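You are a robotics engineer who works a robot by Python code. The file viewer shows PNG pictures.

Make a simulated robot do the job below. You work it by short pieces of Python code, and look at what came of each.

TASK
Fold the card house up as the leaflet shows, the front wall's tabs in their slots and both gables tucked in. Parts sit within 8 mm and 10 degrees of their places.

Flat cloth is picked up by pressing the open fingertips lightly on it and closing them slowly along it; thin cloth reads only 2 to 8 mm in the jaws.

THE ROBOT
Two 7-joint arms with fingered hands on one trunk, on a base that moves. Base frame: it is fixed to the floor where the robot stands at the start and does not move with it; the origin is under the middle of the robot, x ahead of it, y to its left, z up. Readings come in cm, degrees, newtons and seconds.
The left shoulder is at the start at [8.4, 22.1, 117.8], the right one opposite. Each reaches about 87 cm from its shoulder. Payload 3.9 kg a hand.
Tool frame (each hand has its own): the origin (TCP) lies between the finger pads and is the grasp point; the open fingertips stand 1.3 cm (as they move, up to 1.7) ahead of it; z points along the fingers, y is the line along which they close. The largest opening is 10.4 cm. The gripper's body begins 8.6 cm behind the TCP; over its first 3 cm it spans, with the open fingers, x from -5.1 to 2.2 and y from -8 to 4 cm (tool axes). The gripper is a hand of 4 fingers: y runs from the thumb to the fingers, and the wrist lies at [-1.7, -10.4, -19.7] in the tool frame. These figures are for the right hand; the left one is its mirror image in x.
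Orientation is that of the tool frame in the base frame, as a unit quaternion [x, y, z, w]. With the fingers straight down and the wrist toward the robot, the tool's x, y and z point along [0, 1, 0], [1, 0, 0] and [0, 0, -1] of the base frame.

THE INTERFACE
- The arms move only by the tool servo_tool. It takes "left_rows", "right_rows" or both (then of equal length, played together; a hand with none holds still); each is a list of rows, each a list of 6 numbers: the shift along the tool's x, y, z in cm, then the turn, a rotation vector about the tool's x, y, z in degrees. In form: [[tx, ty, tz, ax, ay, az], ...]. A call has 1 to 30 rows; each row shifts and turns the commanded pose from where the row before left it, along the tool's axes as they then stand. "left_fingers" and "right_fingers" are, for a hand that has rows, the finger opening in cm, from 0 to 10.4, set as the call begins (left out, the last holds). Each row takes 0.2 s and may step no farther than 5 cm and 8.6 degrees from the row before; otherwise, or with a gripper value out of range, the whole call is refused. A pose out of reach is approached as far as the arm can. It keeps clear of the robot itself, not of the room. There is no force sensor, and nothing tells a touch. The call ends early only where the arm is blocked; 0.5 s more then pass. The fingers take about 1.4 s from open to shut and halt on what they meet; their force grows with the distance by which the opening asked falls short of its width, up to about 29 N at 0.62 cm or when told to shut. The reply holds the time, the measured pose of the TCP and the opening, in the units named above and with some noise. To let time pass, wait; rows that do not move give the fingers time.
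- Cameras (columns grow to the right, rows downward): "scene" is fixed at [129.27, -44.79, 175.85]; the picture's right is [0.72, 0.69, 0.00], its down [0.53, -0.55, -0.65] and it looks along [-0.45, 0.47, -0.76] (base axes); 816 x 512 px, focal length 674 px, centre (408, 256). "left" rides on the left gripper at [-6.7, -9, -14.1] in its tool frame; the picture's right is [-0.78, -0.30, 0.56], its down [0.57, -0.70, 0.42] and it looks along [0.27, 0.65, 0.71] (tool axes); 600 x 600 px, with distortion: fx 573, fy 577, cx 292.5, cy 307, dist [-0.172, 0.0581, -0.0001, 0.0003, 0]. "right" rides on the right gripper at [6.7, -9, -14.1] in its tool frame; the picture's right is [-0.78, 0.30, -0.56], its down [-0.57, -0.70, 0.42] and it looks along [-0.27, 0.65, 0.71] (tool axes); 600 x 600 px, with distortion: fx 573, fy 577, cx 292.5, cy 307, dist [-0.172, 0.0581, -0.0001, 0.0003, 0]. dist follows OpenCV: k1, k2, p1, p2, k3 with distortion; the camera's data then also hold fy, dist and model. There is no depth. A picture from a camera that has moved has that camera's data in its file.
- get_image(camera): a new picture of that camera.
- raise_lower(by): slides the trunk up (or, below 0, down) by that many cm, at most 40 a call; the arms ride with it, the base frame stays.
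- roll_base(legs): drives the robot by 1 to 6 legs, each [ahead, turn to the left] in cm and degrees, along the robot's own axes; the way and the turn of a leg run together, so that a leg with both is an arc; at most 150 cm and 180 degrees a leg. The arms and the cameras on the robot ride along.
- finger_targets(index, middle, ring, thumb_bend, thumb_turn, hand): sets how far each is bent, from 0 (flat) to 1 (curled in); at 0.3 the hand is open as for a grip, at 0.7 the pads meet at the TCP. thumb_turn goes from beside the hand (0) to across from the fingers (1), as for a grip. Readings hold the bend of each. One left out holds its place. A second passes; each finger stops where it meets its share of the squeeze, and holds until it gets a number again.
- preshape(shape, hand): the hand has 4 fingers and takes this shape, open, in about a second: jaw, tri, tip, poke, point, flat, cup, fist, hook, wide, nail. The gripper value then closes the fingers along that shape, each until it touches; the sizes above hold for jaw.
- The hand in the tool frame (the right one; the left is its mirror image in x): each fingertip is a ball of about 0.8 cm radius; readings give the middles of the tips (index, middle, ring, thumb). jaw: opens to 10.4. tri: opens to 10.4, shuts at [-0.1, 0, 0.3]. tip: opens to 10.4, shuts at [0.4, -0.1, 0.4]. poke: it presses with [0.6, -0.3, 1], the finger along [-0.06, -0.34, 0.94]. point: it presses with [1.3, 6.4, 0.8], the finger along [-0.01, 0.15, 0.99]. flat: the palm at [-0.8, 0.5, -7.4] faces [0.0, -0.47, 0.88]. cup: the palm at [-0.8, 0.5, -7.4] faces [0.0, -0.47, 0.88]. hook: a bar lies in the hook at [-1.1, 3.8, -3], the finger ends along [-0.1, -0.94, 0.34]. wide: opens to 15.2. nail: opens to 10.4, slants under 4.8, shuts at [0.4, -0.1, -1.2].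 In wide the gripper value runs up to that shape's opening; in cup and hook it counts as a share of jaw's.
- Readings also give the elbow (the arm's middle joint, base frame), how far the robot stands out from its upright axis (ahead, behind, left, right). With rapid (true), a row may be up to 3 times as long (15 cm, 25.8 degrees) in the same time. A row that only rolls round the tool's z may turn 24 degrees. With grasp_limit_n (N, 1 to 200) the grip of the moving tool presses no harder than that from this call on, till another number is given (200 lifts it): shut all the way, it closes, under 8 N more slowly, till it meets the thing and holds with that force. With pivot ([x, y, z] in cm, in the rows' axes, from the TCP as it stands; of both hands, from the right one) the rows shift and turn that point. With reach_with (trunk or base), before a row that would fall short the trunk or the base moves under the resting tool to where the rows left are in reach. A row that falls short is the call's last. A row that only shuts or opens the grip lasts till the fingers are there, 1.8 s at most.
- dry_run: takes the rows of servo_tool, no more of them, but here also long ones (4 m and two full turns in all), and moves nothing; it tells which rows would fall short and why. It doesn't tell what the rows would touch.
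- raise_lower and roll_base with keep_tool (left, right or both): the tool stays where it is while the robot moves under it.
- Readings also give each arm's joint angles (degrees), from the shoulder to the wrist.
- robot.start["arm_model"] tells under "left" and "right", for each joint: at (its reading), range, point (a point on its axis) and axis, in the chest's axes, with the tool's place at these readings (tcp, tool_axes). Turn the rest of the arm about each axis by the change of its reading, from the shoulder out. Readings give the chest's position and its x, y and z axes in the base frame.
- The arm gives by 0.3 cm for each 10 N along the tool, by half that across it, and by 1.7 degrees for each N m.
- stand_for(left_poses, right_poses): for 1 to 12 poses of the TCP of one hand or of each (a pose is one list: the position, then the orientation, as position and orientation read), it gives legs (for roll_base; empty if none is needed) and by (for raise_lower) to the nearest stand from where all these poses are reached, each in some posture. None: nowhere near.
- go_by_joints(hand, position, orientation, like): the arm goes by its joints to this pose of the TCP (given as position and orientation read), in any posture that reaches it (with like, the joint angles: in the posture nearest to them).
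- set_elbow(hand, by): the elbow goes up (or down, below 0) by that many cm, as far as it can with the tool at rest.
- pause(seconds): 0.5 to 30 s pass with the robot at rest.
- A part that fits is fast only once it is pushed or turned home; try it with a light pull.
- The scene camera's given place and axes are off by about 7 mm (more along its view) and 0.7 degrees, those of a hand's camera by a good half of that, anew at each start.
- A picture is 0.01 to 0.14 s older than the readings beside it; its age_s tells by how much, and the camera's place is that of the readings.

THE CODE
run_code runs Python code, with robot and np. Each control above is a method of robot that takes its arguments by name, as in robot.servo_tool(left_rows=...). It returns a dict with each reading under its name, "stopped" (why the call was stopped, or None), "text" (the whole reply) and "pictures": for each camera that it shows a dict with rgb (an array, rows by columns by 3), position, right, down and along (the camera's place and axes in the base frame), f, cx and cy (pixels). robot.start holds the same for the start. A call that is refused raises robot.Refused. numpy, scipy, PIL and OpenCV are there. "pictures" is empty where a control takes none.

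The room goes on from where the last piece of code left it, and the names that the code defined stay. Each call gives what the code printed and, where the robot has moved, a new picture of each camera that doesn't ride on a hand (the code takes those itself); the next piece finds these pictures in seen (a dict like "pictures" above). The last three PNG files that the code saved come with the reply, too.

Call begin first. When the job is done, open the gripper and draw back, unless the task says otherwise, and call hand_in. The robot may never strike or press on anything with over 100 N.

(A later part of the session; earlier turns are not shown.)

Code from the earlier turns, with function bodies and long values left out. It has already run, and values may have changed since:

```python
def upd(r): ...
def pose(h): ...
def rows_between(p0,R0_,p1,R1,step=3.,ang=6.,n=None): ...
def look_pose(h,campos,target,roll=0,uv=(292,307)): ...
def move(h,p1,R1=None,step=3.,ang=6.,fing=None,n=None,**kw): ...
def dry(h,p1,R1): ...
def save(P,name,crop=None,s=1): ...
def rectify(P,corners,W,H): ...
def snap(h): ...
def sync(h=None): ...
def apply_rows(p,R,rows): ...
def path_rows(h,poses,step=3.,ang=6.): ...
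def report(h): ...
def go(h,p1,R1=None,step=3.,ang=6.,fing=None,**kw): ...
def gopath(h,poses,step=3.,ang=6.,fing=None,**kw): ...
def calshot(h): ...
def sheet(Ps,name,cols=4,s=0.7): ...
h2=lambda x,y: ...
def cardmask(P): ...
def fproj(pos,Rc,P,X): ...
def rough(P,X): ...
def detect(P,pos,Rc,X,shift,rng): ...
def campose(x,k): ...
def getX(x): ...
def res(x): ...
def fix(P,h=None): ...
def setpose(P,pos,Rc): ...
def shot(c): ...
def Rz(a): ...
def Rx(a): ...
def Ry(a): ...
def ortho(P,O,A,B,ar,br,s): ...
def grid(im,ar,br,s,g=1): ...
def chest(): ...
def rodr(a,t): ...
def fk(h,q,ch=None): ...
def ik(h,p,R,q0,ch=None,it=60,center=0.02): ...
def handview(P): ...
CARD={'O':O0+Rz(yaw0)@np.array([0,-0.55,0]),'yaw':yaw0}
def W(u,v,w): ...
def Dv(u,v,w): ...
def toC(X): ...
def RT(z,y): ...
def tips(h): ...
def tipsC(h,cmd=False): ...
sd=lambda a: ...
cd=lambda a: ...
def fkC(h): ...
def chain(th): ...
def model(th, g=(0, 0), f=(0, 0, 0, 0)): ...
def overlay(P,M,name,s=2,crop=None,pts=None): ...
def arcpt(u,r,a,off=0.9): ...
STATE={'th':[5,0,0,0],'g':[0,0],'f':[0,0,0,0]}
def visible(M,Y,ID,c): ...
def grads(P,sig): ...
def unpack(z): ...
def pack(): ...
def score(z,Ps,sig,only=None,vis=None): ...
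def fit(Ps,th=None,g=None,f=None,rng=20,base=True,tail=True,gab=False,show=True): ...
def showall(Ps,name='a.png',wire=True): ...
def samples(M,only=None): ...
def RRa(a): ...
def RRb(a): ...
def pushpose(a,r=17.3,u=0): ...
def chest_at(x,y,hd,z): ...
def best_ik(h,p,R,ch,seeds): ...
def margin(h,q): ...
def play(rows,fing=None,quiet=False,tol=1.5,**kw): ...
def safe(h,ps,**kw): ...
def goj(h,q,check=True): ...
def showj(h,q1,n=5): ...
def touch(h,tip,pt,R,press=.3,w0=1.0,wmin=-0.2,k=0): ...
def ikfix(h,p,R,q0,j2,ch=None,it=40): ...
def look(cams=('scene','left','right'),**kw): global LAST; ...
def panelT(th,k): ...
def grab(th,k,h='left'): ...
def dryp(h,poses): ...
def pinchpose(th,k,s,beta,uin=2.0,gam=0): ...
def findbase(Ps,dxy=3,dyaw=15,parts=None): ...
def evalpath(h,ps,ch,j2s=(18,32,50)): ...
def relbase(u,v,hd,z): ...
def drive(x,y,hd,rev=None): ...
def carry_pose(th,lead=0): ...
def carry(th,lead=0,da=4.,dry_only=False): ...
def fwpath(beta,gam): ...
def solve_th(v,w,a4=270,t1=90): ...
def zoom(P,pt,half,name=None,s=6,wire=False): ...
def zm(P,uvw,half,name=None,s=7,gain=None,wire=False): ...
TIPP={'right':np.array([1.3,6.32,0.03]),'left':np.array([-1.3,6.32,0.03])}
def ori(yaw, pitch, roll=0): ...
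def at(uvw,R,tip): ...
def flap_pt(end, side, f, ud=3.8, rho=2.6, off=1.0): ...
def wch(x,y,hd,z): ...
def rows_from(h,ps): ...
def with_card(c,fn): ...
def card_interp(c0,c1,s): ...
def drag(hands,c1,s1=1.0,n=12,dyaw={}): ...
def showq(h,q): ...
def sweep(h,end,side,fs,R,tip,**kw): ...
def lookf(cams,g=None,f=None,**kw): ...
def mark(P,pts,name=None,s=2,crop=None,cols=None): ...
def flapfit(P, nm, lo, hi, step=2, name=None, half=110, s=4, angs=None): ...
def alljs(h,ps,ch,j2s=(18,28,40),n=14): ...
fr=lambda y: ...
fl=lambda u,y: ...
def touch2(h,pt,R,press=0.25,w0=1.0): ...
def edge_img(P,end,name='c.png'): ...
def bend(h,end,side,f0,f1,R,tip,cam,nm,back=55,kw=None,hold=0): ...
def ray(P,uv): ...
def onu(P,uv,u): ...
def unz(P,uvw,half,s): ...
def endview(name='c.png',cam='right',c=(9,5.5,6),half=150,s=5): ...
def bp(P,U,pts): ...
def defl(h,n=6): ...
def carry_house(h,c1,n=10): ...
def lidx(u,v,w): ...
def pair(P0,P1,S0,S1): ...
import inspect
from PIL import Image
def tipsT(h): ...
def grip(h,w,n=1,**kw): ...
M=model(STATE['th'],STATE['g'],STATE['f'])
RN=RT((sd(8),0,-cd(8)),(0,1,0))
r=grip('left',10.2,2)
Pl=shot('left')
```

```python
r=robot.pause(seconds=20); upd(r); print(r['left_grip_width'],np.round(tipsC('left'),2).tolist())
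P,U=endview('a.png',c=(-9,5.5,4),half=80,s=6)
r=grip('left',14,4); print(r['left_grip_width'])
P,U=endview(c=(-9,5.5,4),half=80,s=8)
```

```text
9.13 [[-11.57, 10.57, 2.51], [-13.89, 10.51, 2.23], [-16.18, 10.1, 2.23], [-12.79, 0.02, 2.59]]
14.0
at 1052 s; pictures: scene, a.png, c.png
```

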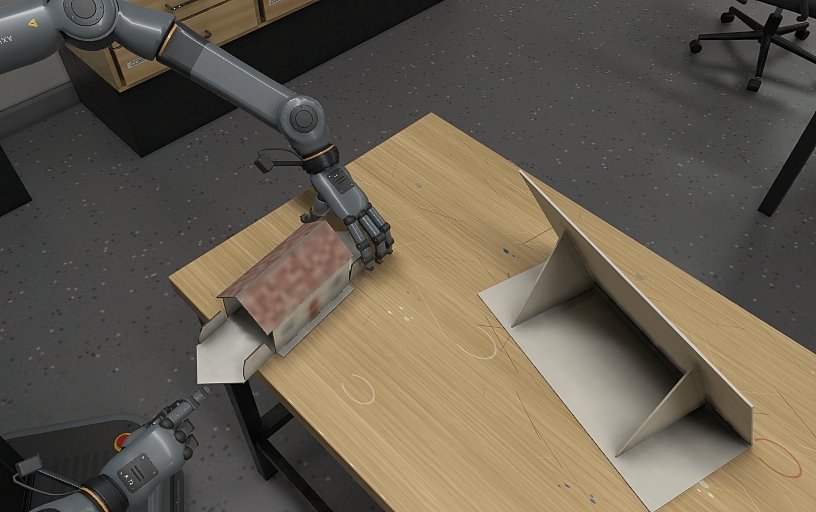

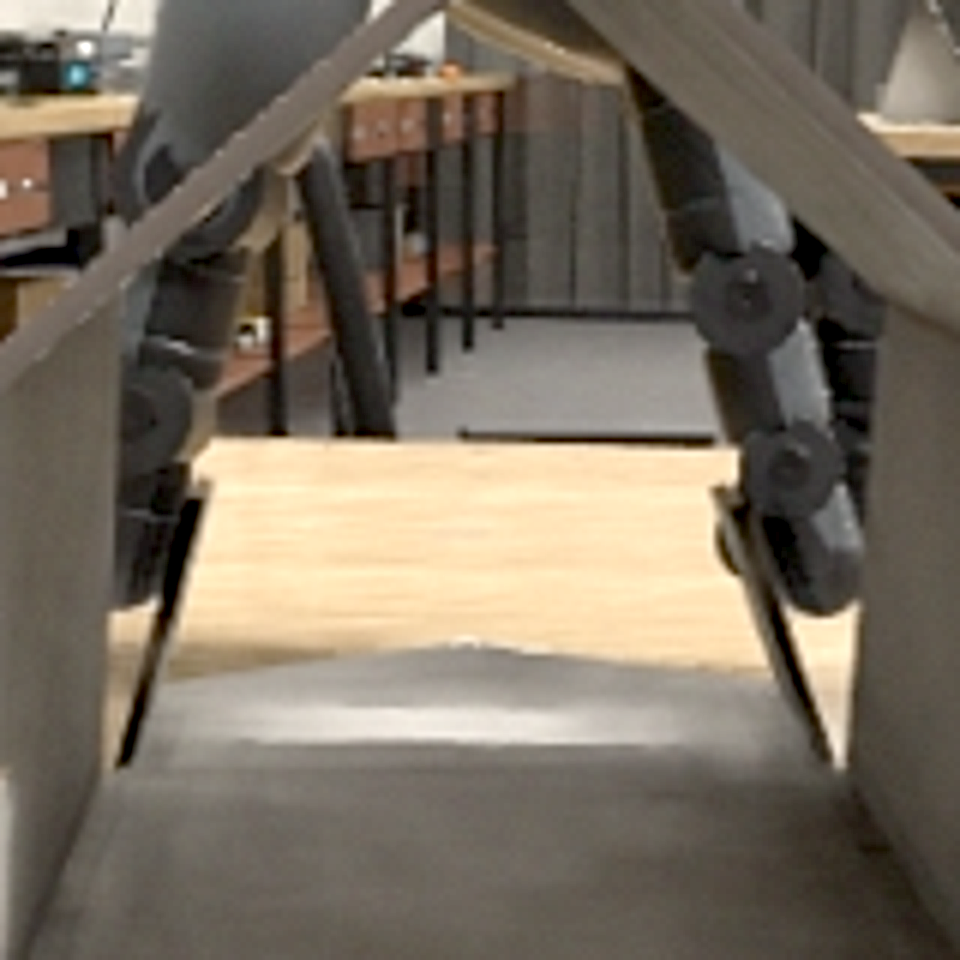

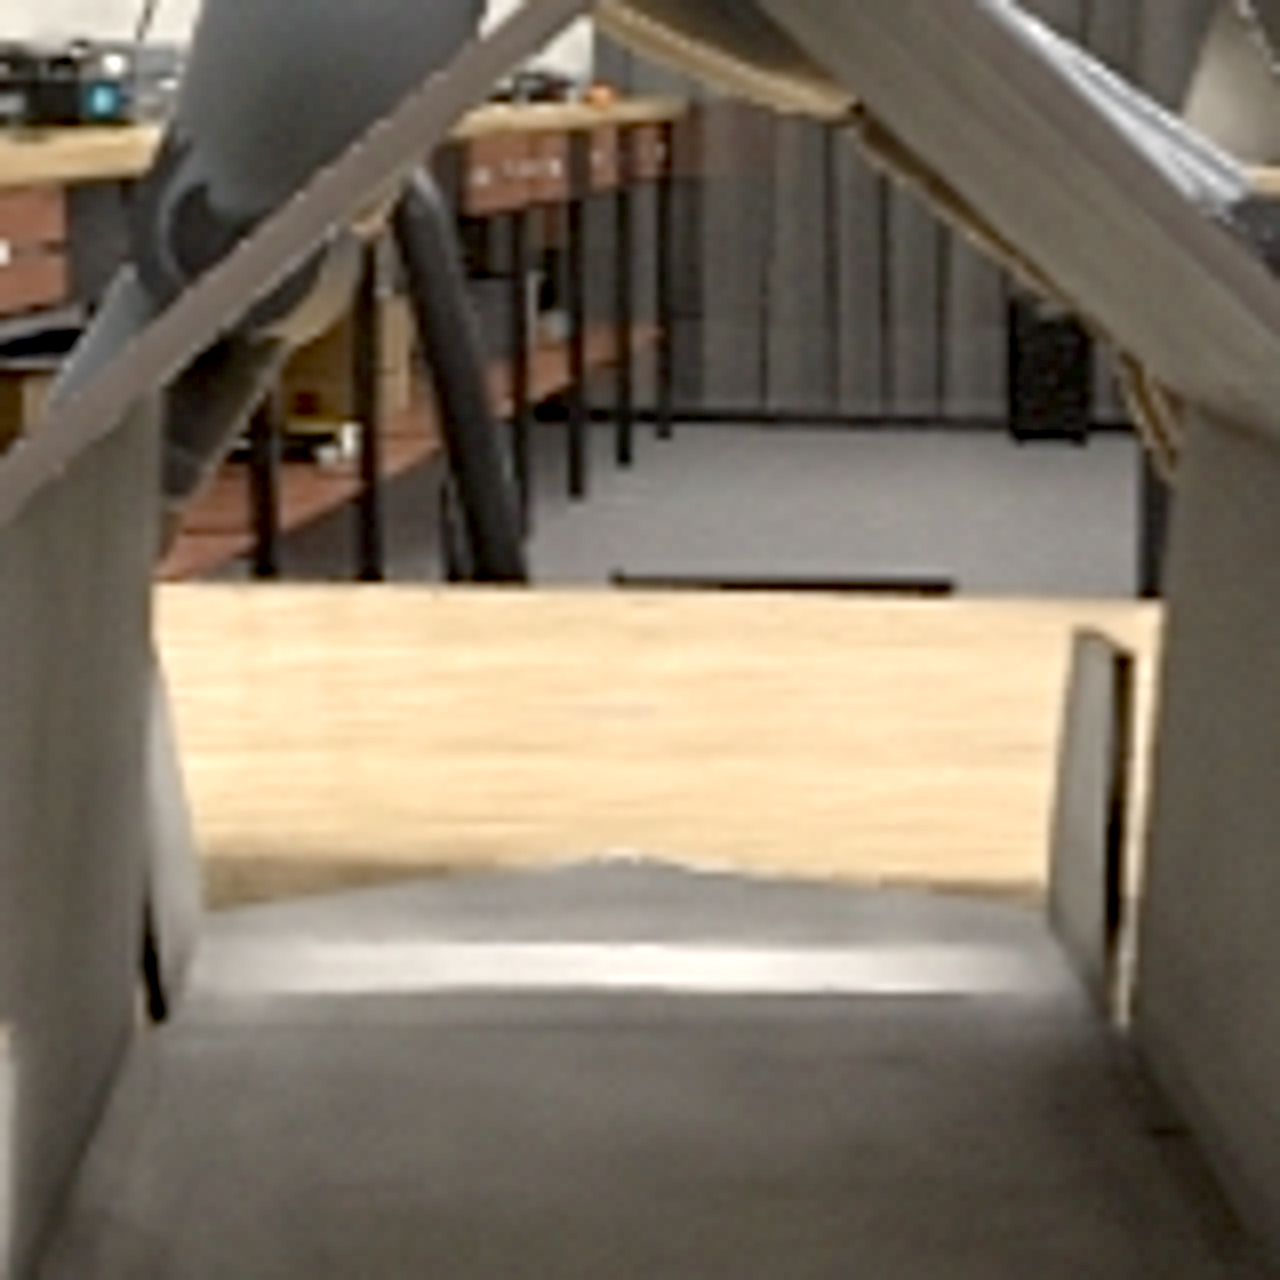

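```python
STATE['f'][0]=83; STATE['f'][1]=90
Pl=shot('left'); Pr=shot('right')
print(flapfit(Pr,'fNf',80,100,1,name='a.png',half=50,s=10))
print(flapfit(Pl,'fNb',70,100,1,name='b.png'))
print(flapfit(Pl,'fNf',80,100,1))
print(flapfit(Pr,'fNb',70,100,1))
print(r['left_bend'])
```

```text
[[[ 51  48  45]
  [ 51  48  45]
  [ 51  48  45]
  ...
  [ 48  45  38]
  [ 48  45  38]
  [ 48  45  38]]

 [[ 51  48  45]
  [ 51  48  45]
  [ 51  48  45]
  ...
  [ 48  45  38]
  [ 48  45  38]
  [ 48  45  38]]

 [[ 51  48  45]
  [ 51  48  45]
  [ 51  48  45]
  ...
  [ 48  45  38]
  [ 48  45  38]
  [ 48  45  38]]

 ...

 [[ 78  73  68]
  [ 78  73  68]
  [ 78  73  68]
  ...
  [126 120 111]
  [126 120 111]
  [126 120 111]]

 [[ 78  73  68]
  [ 78  73  68]
  [ 78  73  68]
  ...
  [126 120 111]
  [126 120 111]
  [126 120 111]]

 [[ 78  73  68]
  [ 78  73  68]
  [ 78  73  68]
  ...
  [126 120 111]
  [126 120 111]
  [126 120 111]]]
[[[ 87  87  83]
  [ 87  87  83]
  [ 87  87  83]
  ...
  [129 124 115]
  [129 124 115]
  [129 124 115]]

 [[ 87  87  83]
  [ 87  87  83]
  [ 87  87  83]
  ...
  [129 124 115]
  [129 124 115]
  [129 124 115]]

 [[ 87  87  83]
  [ 87  87  83]
  [ 87  87  83]
  ...
  [129 124 115]
  [129 124 115]
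  [129 124 115]]

 ...

 [[  0   0   0]
  [  0   0   0]
  [  0   0   0]
  ...
  [  0   0   0]
  [  0   0   0]
  [  0   0   0]]

 [[  0   0   0]
  [  0   0   0]
  [  0   0   0]
  ...
  [  0   0   0]
  [  0   0   0]
  [  0   0   0]]

 [[  0   0   0]
  [  0   0   0]
  [  0   0   0]
  ...
  [  0   0   0]
  [  0   0   0]
  [  0   0   0]]]
[[[ 63  62  57]
  [ 64  63  58]
  [ 64  64  58]
  ...
  [139 114 104]
  [139 114 104]
  [139 114 104]]

 [[ 63  62  57]
  [ 64  63  58]
  [ 64  64  58]
  ...
  [139 114 104]
  [139 114 104]
  [139 114 104]]

 [[ 63  62  57]
  [ 64  63  58]
  [ 64  64  58]
  ...
  [139 114 104]
  [139 114 104]
  [139 114 104]]

 ...

 [[ 84  88  88]
  [ 84  88  88]
  [ 84  88  88]
  ...
  [128 108  95]
  [128 108  95]
  [128 108  95]]

 [[ 84  88  88]
  [ 84  88  88]
  [ 84  88  88]
  ...
  [128 108  95]
  [128 108  95]
  [128 108  95]]

 [[ 84  88  88]
  [ 84  88  88]
  [ 84  88  88]
  ...
  [128 108  95]
  [128 108  95]
  [128 108  95]]]
[[[161 155 149]
  [161 155 149]
  [161 155 149]
  ...
  [ 70  69  62]
  [ 73  72  64]
  [ 73  72  64]]

 [[161 155 149]
  [161 155 149]
  [161 155 149]
  ...
  [ 70  69  62]
  [ 73  72  64]
  [ 73  72  64]]

 [[161 155 149]
  [161 155 149]
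  [161 155 149]
  ...
  [ 70  69  62]
  [ 73  72  64]
  [ 73  72  64]]

 ...

 [[194 172 139]
  [194 172 139]
  [194 172 139]
  ...
  [188 183 175]
  [188 183 175]
  [188 183 175]]

 [[195 173 140]
  [195 173 140]
  [195 173 140]
  ...
  [188 183 175]
  [188 183 175]
  [188 183 175]]

 [[195 174 141]
  [195 174 141]
  [195 174 141]
  ...
  [188 183 175]
  [188 183 175]
  [188 183 175]]]
[0.19, 0.2, 0.17, 0.0, 0.97]
at 1052 s; pictures: a.png, b.png
```

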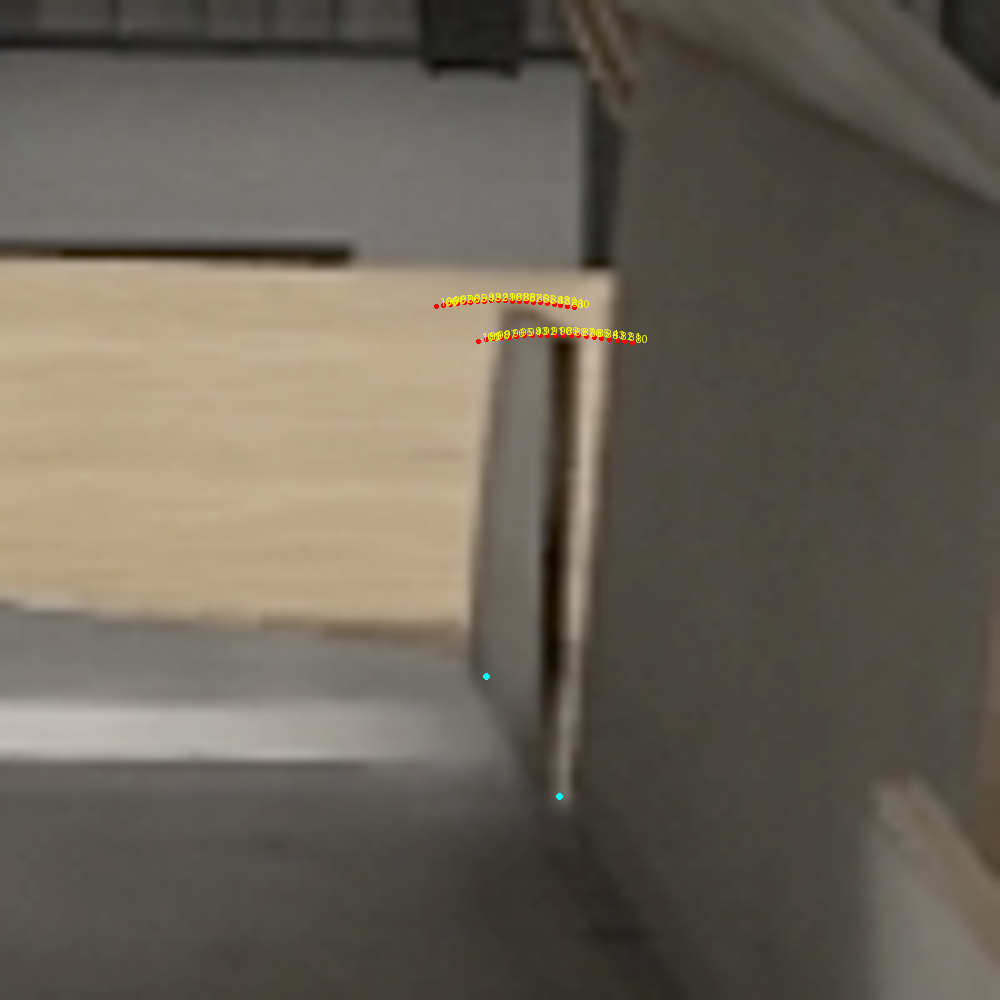

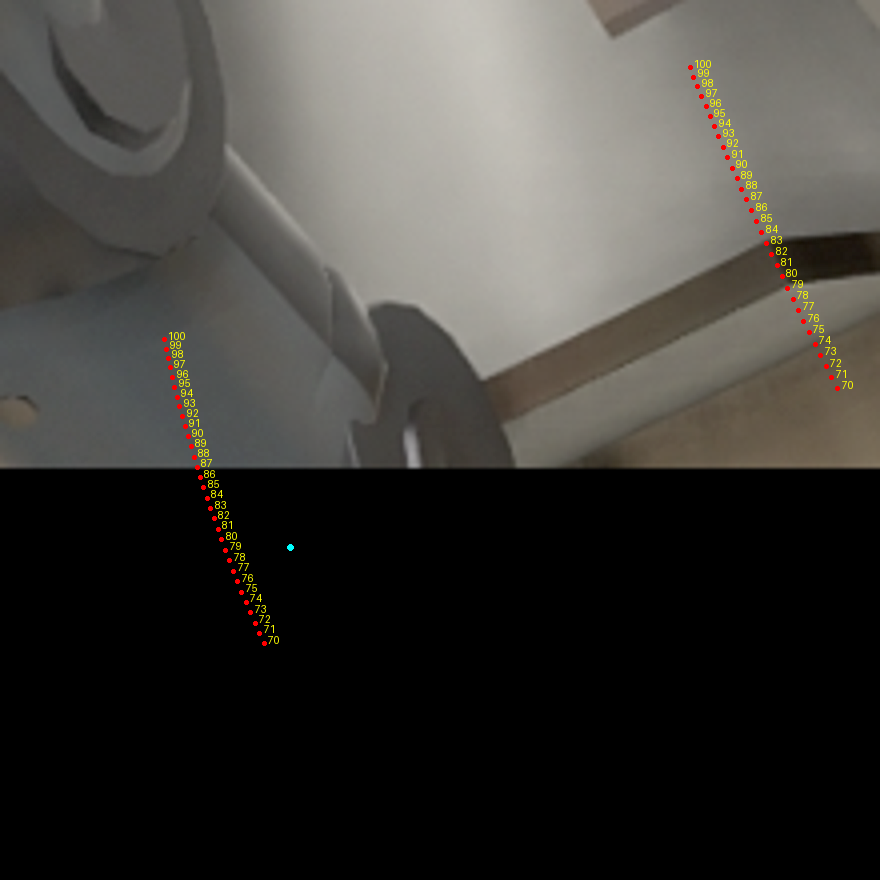

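```python
r=grip('left',12.5,3); print(r['left_grip_width'],r['left_bend'],np.round(tipsC('left'),2).tolist())
go('left',W(-12.6,5.48,3.1),RN,step=1.0)
def ft(h,**kw):
    r=robot.finger_targets(hand=h,**kw); upd(r)
    r=robot.pause(seconds=0.5); upd(r)
    print(r[h+'_bend'],np.round(tipsC(h),2).tolist()); return r
ft('left',index=0.32,middle=0.32,ring=0.28,thumb_bend=0.32)
P,U=endview(c=(-9,5.5,4),half=80,s=6)
```

```text
12.52 [0.25, 0.25, 0.23, 0.0, 0.97] [[-11.64, 12.32, 3.27], [-13.93, 12.42, 2.98], [-16.47, 12.38, 2.83], [-12.84, -1.57, 3.28]]
left at [68.35  4.07 88.36] meas-cmd [-0.17  0.02 -0.04] rot [-0.13  0.24  0.01] w 12.52 J [92, 43, -124, 60, -8, 34, 121] t 1054.3
[0.32, 0.32, 0.28, 0.36, 0.97] [[-11.31, 11.0, 2.96], [-13.64, 10.97, 2.45], [-16.08, 11.57, 2.64], [-12.46, -0.43, 2.89]]
at 1057 s; pictures: scene, c.png
```

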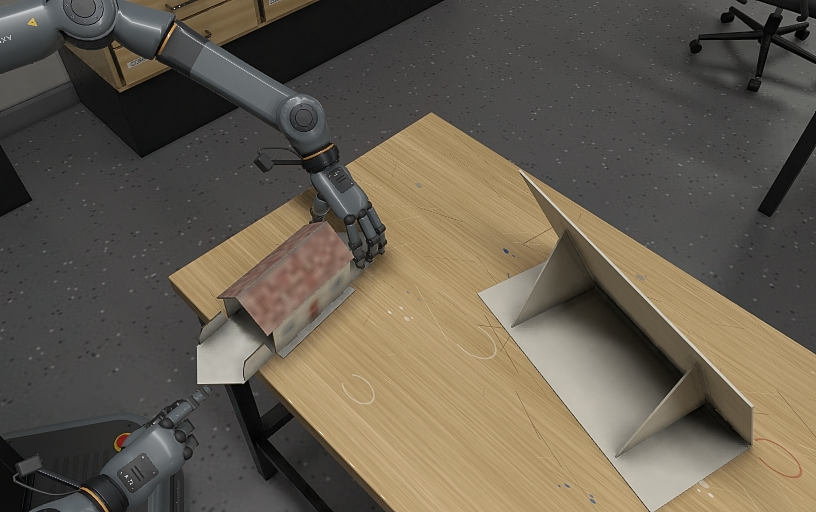

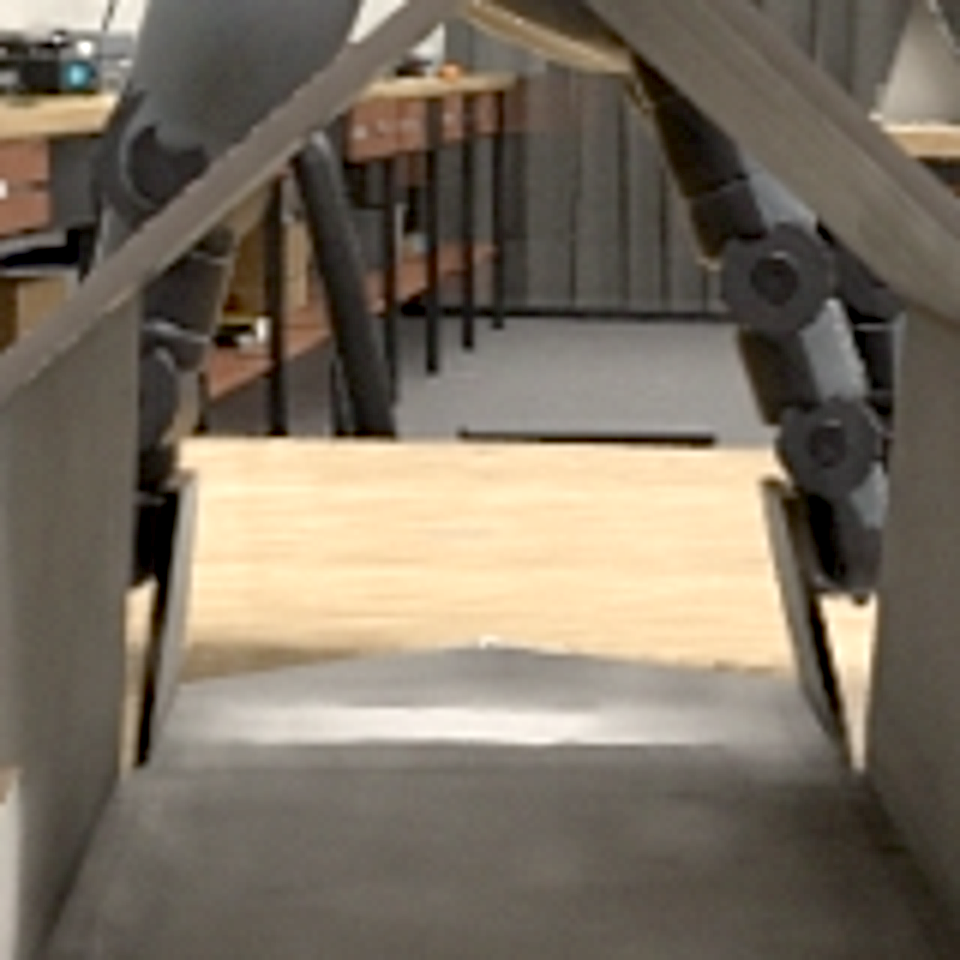

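```python
ft('left',index=0.36,middle=0.36,ring=0.28,thumb_bend=0.42)
P,U=endview(c=(-9,5.5,4),half=80,s=6)
```

```text
[0.35, 0.35, 0.28, 0.44, 0.97] [[-11.4, 10.59, 2.92], [-13.67, 10.57, 2.42], [-16.08, 11.55, 2.65], [-12.23, 0.65, 2.84]]
at 1059 s; pictures: scene, c.png
```

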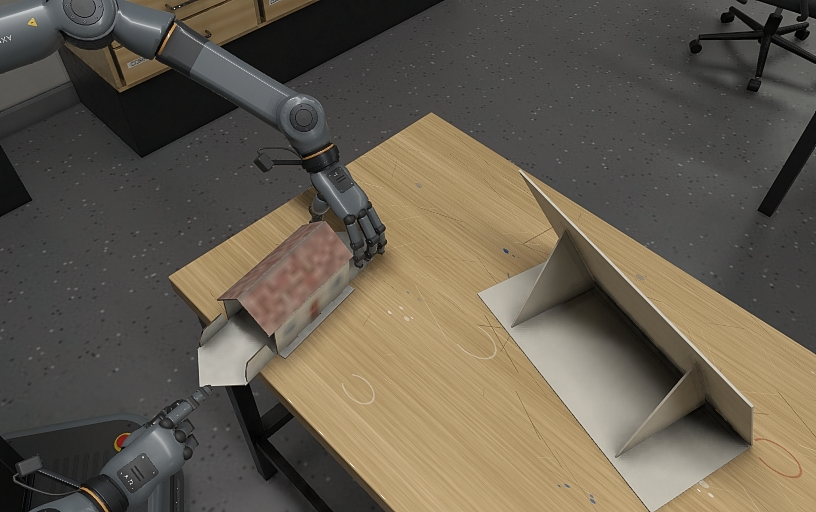

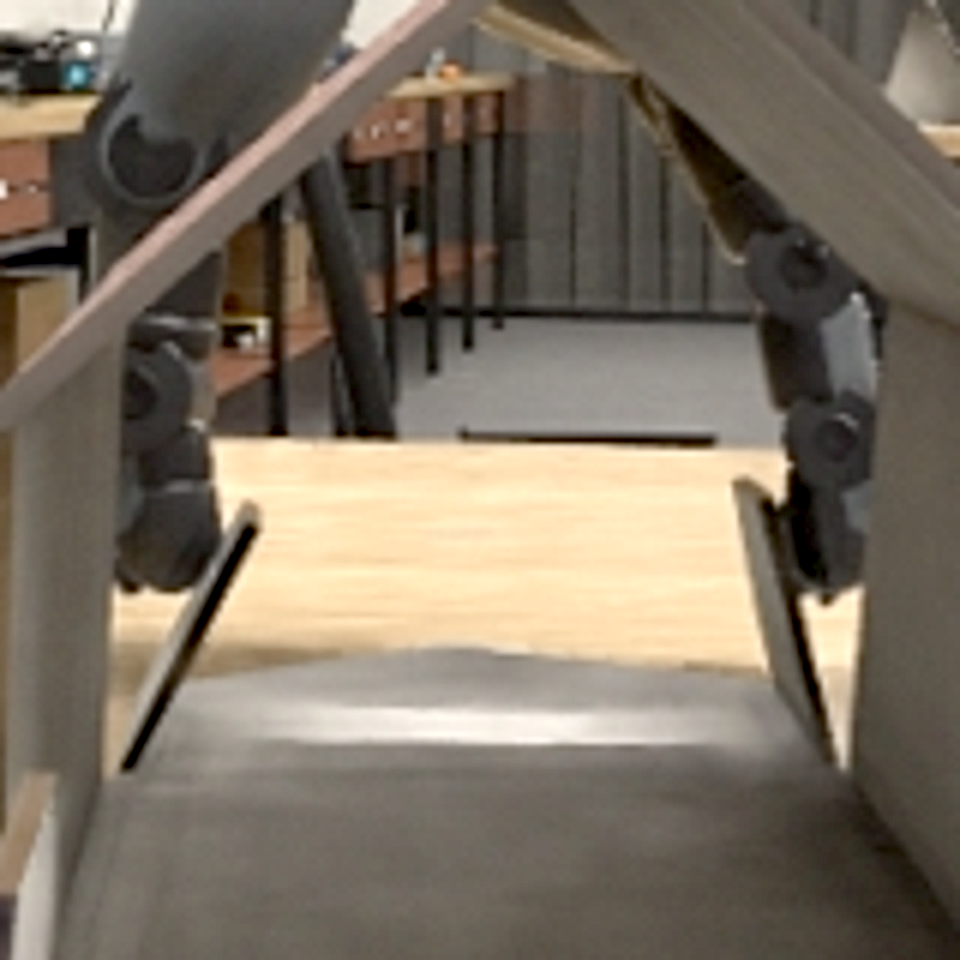

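```python
ft('left',index=0.395,middle=0.385,ring=0.28,thumb_bend=0.43)
P,U=endview(c=(-9,5.5,4),half=80,s=6)
```

```text
[0.4, 0.38, 0.28, 0.42, 0.97] [[-11.55, 10.05, 2.82], [-13.69, 10.25, 2.54], [-16.09, 11.57, 2.68], [-12.23, 0.48, 2.98]]
at 1061 s; pictures: scene, c.png
```

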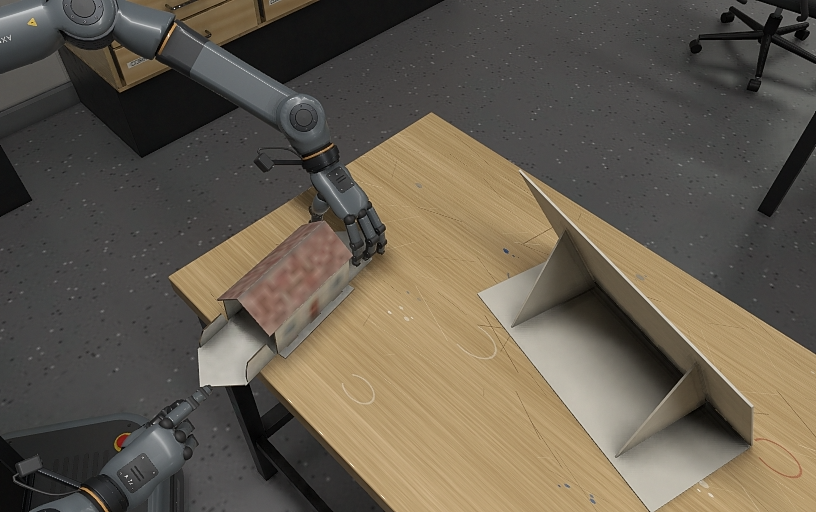

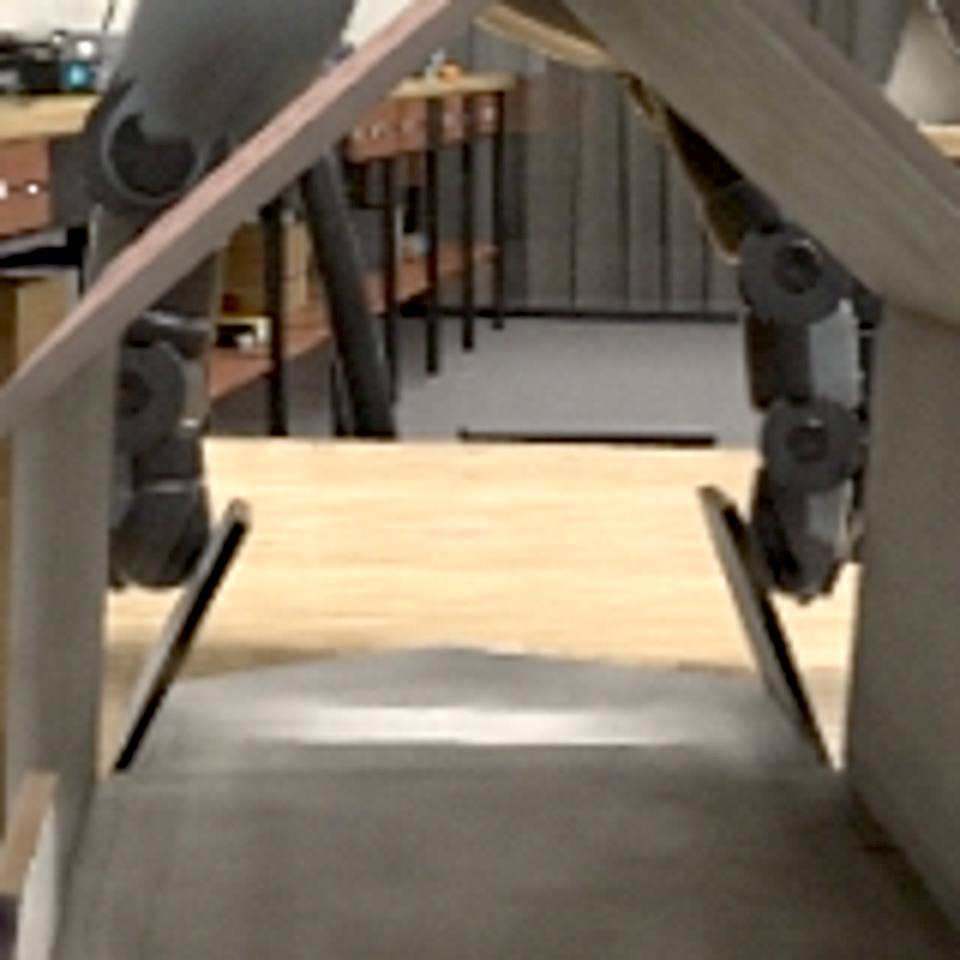

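```python
go('left',W(-12.6,5.72,3.1),RN,step=1.0)
ft('left',index=0.435,middle=0.42)
P,U=endview(c=(-9,5.5,4),half=80,s=6)
```

```text
left at [68.72  4.1  88.37] meas-cmd [-0.03  0.02 -0.03] rot [-0.14  0.24 -0.06] w 8.07 J [93, 42, -124, 60, -8, 34, 121] t 1061.6
[0.47, 0.42, 0.28, 0.44, 0.97] [[-11.59, 9.42, 2.84], [-13.77, 10.26, 2.54], [-16.11, 11.91, 2.66], [-12.25, 1.01, 2.98]]
at 1063 s; pictures: scene, c.png
```

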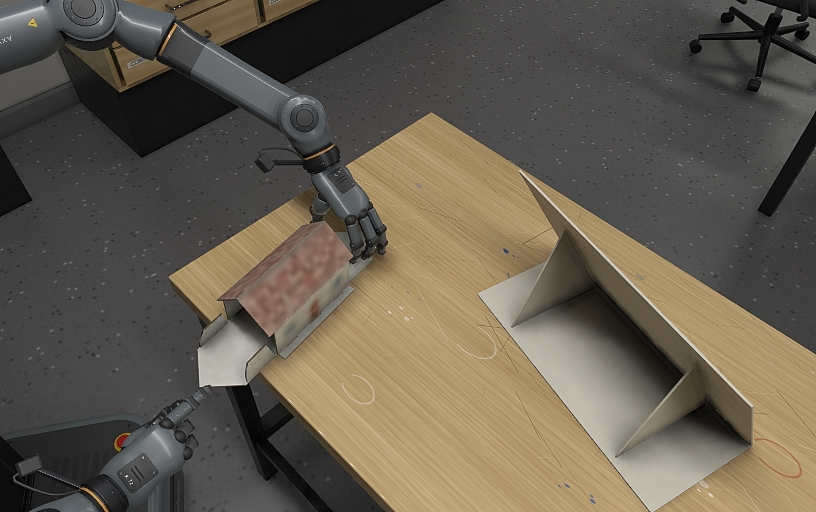

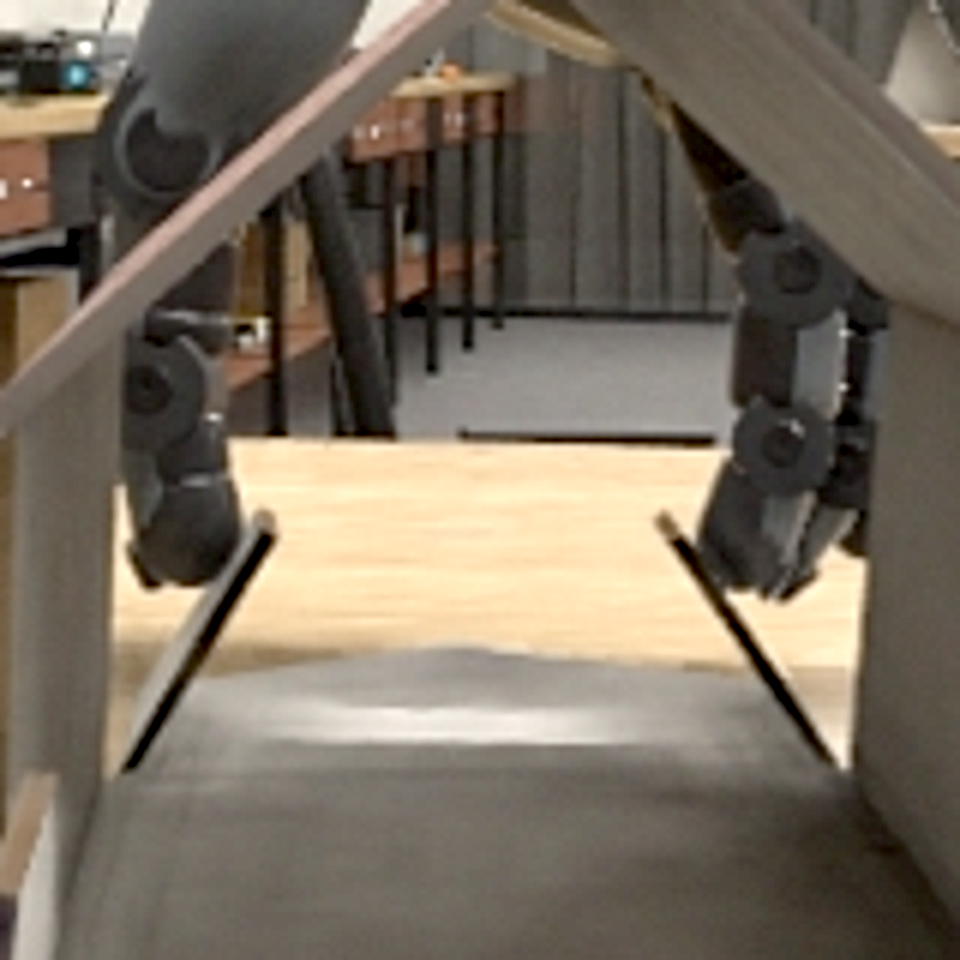

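```python
ft('left',index=0.40,middle=0.39)
P,U=endview('a.png',c=(-9,5.5,4),half=80,s=5)
r=robot.pause(seconds=8); upd(r)
P,U=endview('b.png',c=(-9,5.5,4),half=80,s=5)
r=grip('left',13,4); print(r['left_grip_width'])
P,U=endview(c=(-9,5.5,4),half=80,s=6)
```

```text
[0.4, 0.39, 0.28, 0.44, 0.96] [[-11.57, 10.18, 2.73], [-13.67, 10.43, 2.48], [-16.1, 11.9, 2.7], [-12.19, 1.27, 2.93]]
13.07
at 1076 s; pictures: scene, a.png, b.png, c.png
```

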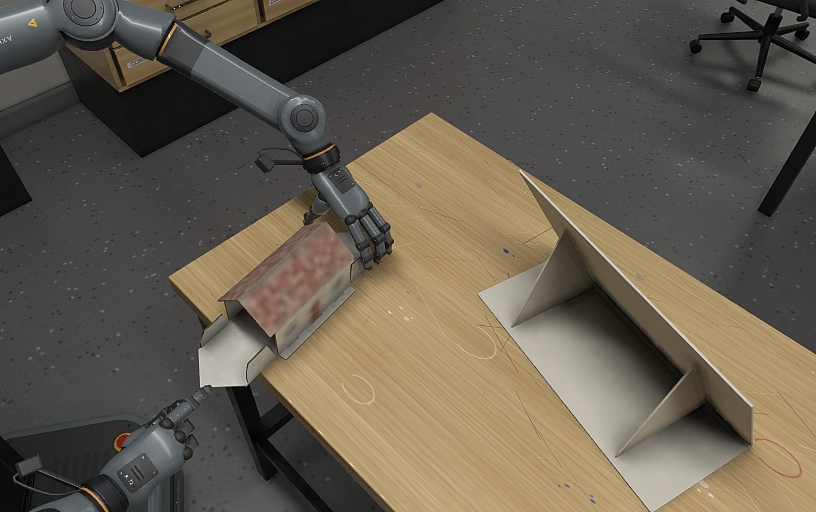

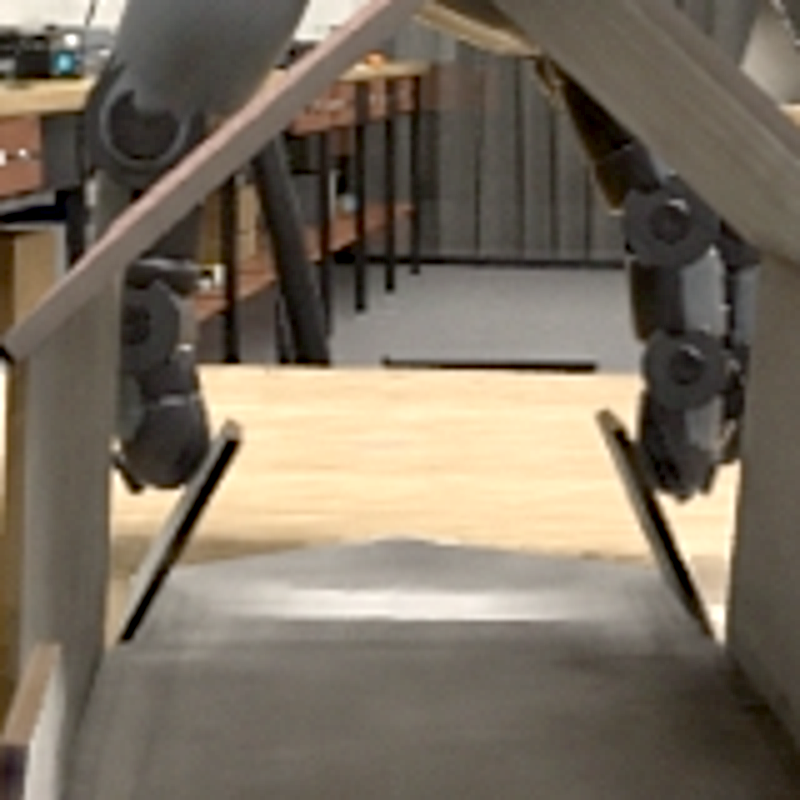

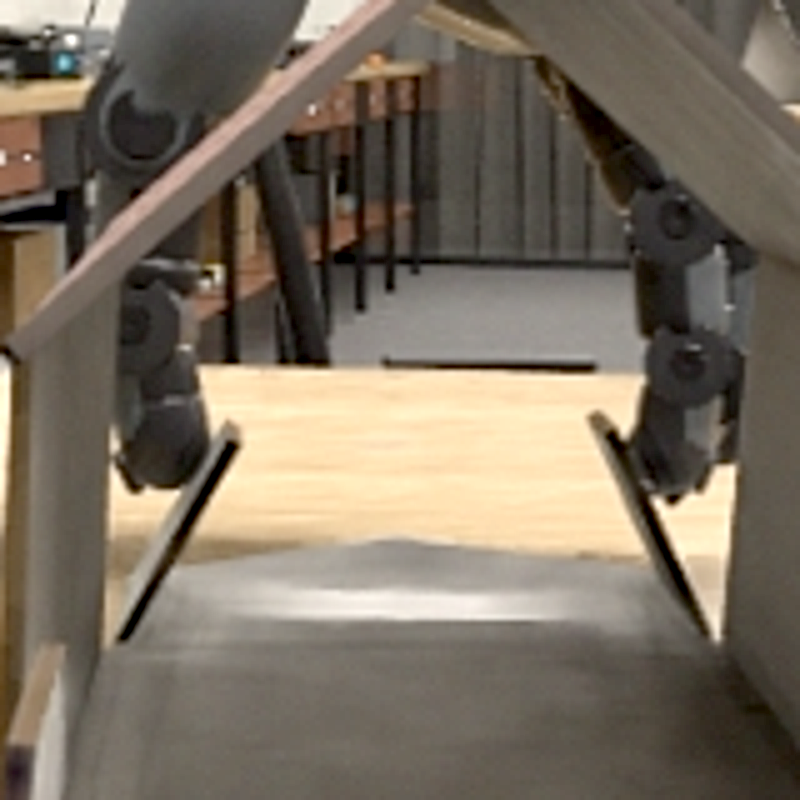

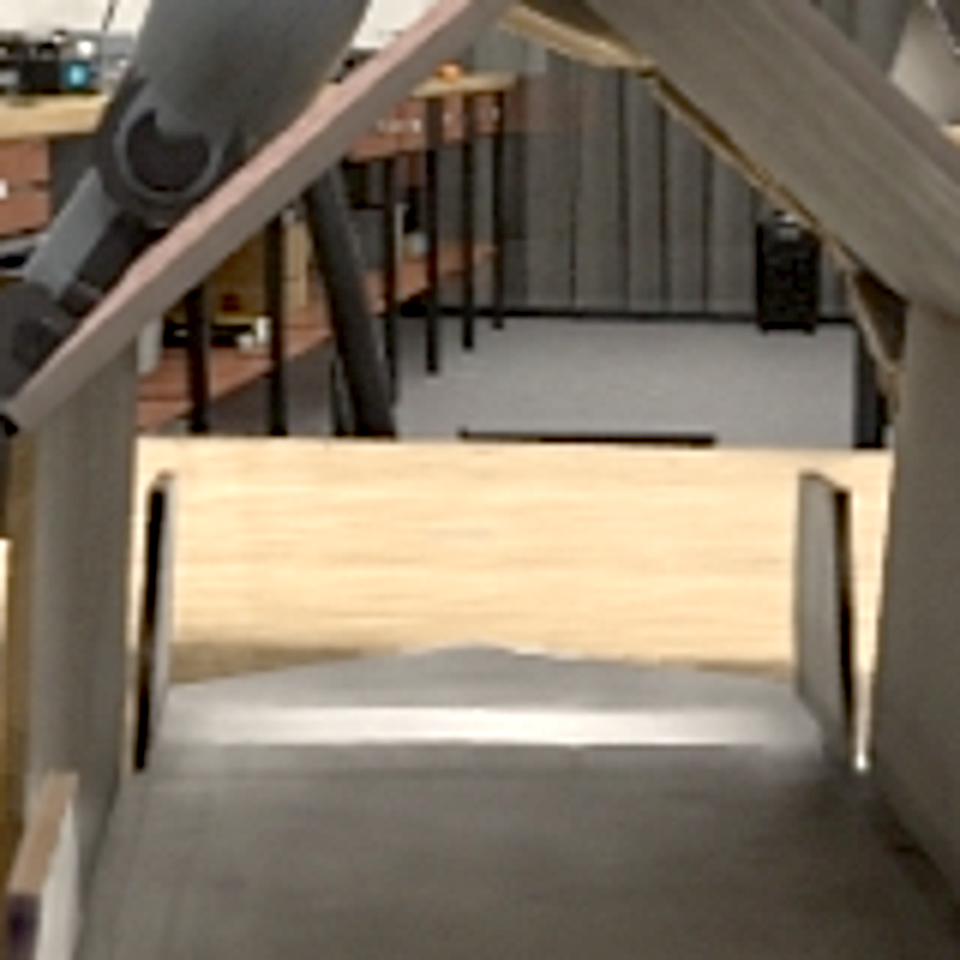

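```python
r=grip('left',14.5,2)
go('left',W(-12.8,5.6,10),RN,step=2.0)
STATE['f'][0]=93; STATE['f'][1]=93.5
out=look()
go('left',W(-10,5.6,18),RN,step=3.0)
print(TIPP)
for u in [0,4,7]:
    for pit in [90,85,80]:
        R=ori(90,pit)
        ps=[(at((u,-3,16),R,TIPP['left']),R),(at((u,-3,1),R,TIPP['left']),R),(at((u,-0.9,0.7),R,TIPP['left']),R)] if not isinstance(at((0,0,0),R,TIPP['left']),tuple) else [at((u,-3,16),R,TIPP['left']),at((u,-3,1),R,TIPP['left']),at((u,-0.9,0.7),R,TIPP['left'])]
        try: print(u,pit,dryp('left',ps).split('\n')[0][:260])
        except Exception as e: print(u,pit,'ERR',str(e)[:200])
```

```text
left at [68.63  4.3  95.34] meas-cmd [0.01 0.04 0.04] rot [-0.14  0.24 -0.06] w 14.47 J [100, 46, -125, 62, -10, 39, 126] t 1077.8
FIT O [64.71 -9.29 85.3 ] yaw -83.2 th [92.  48.5 80.1 50.8] cum [ 92.  140.5 220.6 271.4] g [-0. -0.] f [93. 94. 98. 97.] tip [11.1  -0.06] score 299
left at [ 68.91   1.41 103.38] meas-cmd [-0.17  0.11  0.08] rot [0.03 0.1  0.11] w 14.47 J [112, 50, -127, 70, -13, 41, 134] t 1078.9
{'right': array([1.3 , 6.32, 0.03]), 'left': array([-1.3 ,  6.32,  0.03])}
0 90 every row is in reach
0 85 every row is in reach
0 80 every row is in reach
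4 90 every row is in reach
4 85 every row is in reach
4 80 every row is in reach
7 90 every row is in reach
7 85 every row is in reach
7 80 every row is in reach
at 1079 s; pictures: scene, a.png, b.png
```

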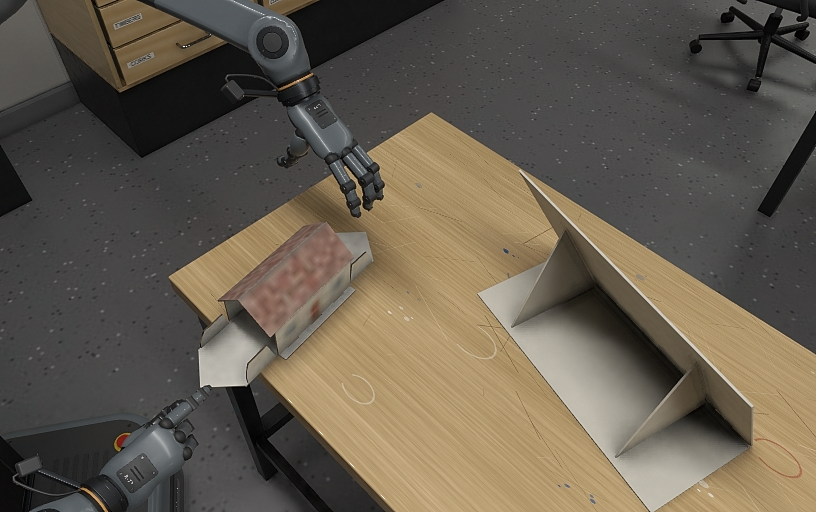

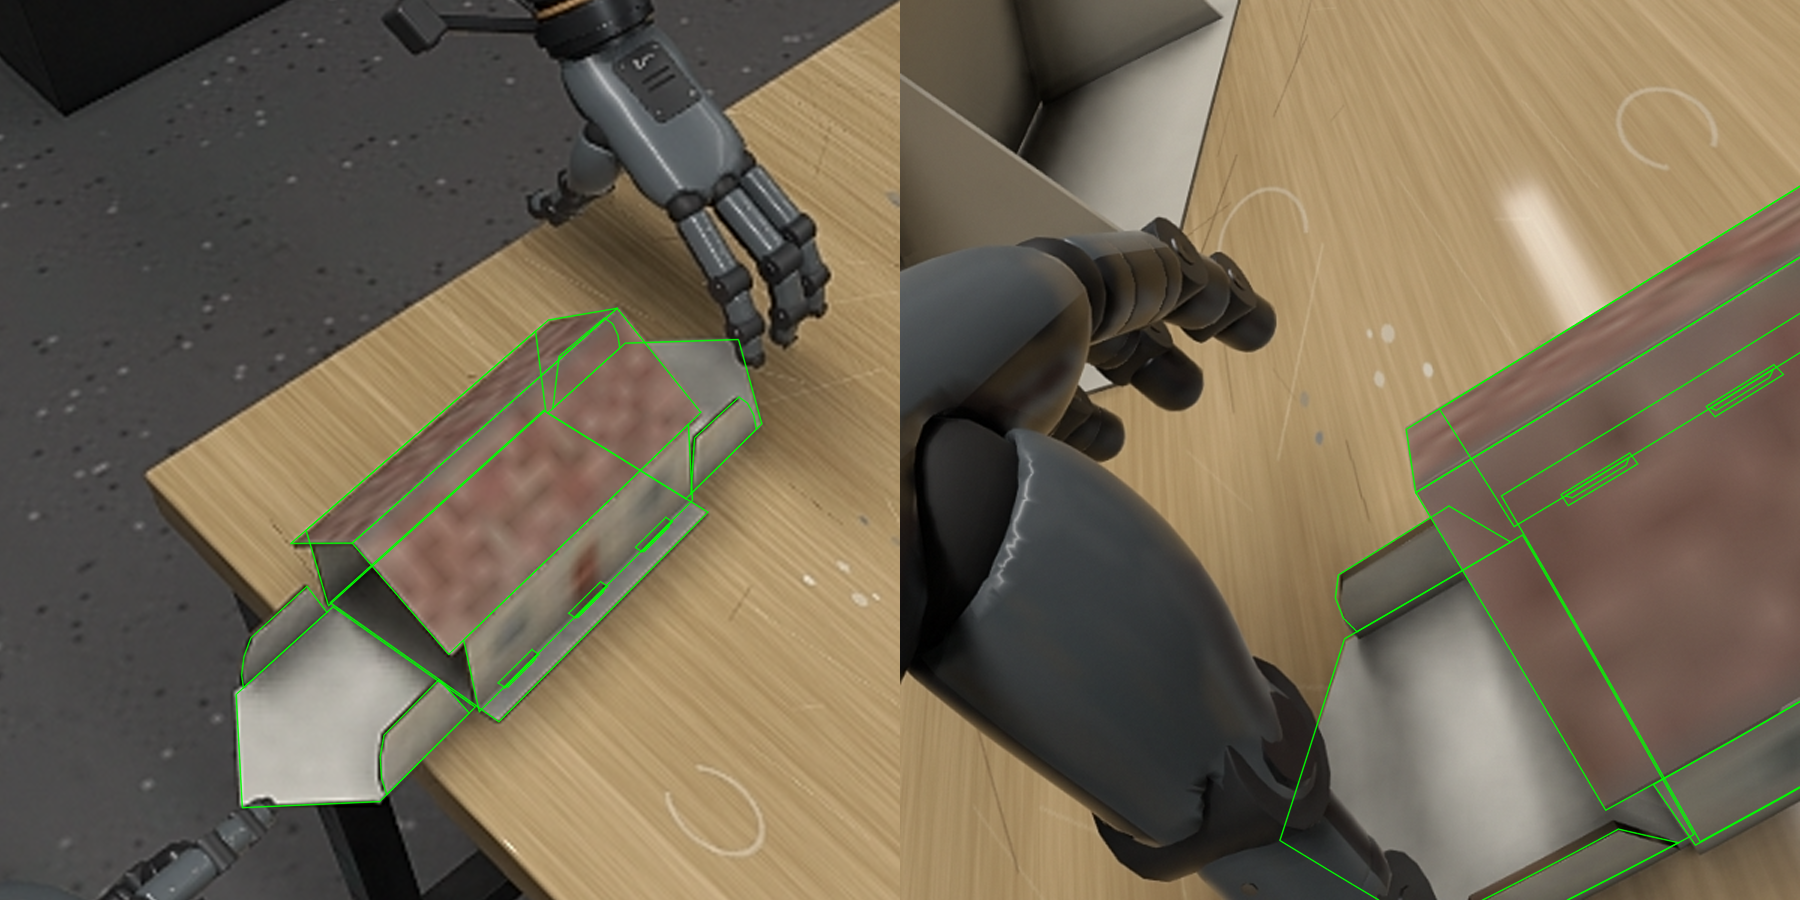

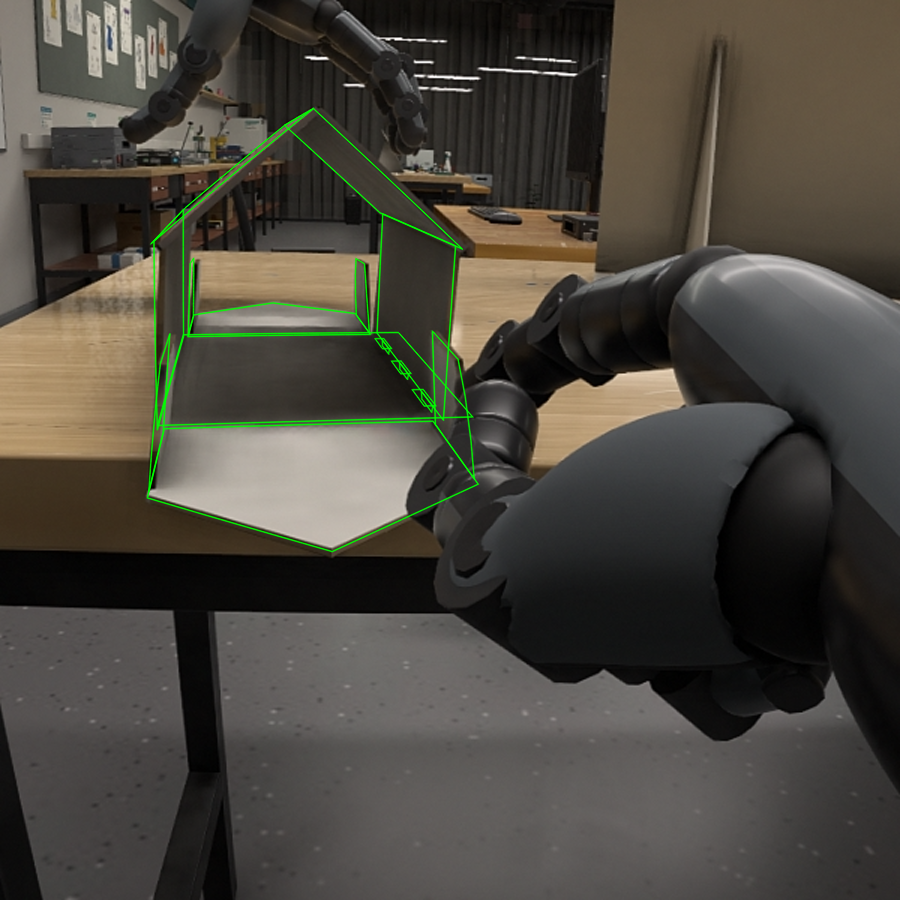

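```python
r=robot.preshape(shape='point',hand='left'); upd(r)
RB=ori(90,82)
print(np.round(tips('left'),2).tolist())
safe('left',[at((5.5,-3,16),RB,TIPP['left']),at((5.5,-2.2,1.2),RB,TIPP['left'])])
print(np.round(tipsC('left'),2).tolist())
for u in [5.5]:
  for yaw,pit,roll in [(198,75,0),(205,65,0),(215,60,0),(198,60,0),(198,70,20),(198,70,-20),(225,60,0)]:
    R=ori(yaw,pit,roll)
    ps=[at((20,13,14),R,TIPP['right']),at((u,13,12),R,TIPP['right']),at((u,10.6,7.6),R,TIPP['right'])]
    try: print(u,yaw,pit,roll,np.round(toC(W(0,0,0)+R@np.array([0,.15,.99])),2),dryp('right',ps).split('\n')[0][:200])
    except Exception as e: print('ERR',str(e)[:200])
```

```text
[[-1.32, 6.77, -0.23], [1.14, -0.82, -5.19], [3.0, -1.0, -5.88], [-2.02, 3.17, -2.66]]
left at [ 56.79 -14.55  85.7 ] meas-cmd [-0.02 -0.08  0.05] rot [0.41 0.14 0.03] w 0.0 J [107, 65, -141, 120, -36, -14, 137] t 1083.7
[[5.63, -2.2, 1.19], [3.23, -9.91, 5.79], [1.3, -10.32, 6.31], [6.2, -5.92, 3.35]]
5.5 198 75 0 [-0.38 -0.12 -0.92] every row is in reach
5.5 205 65 0 [-0.5  -0.23 -0.83] every row is in reach
5.5 215 60 0 [-0.51 -0.36 -0.78] every row is in reach
5.5 198 60 0 [-0.59 -0.19 -0.78] every row is in reach
5.5 198 70 20 [-0.46 -0.1  -0.88] every row is in reach
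5.5 198 70 -20 [-0.43 -0.19 -0.88] every row is in reach
5.5 225 60 0 [-0.44 -0.44 -0.78] every row is in reach
at 1084 s; pictures: scene
```

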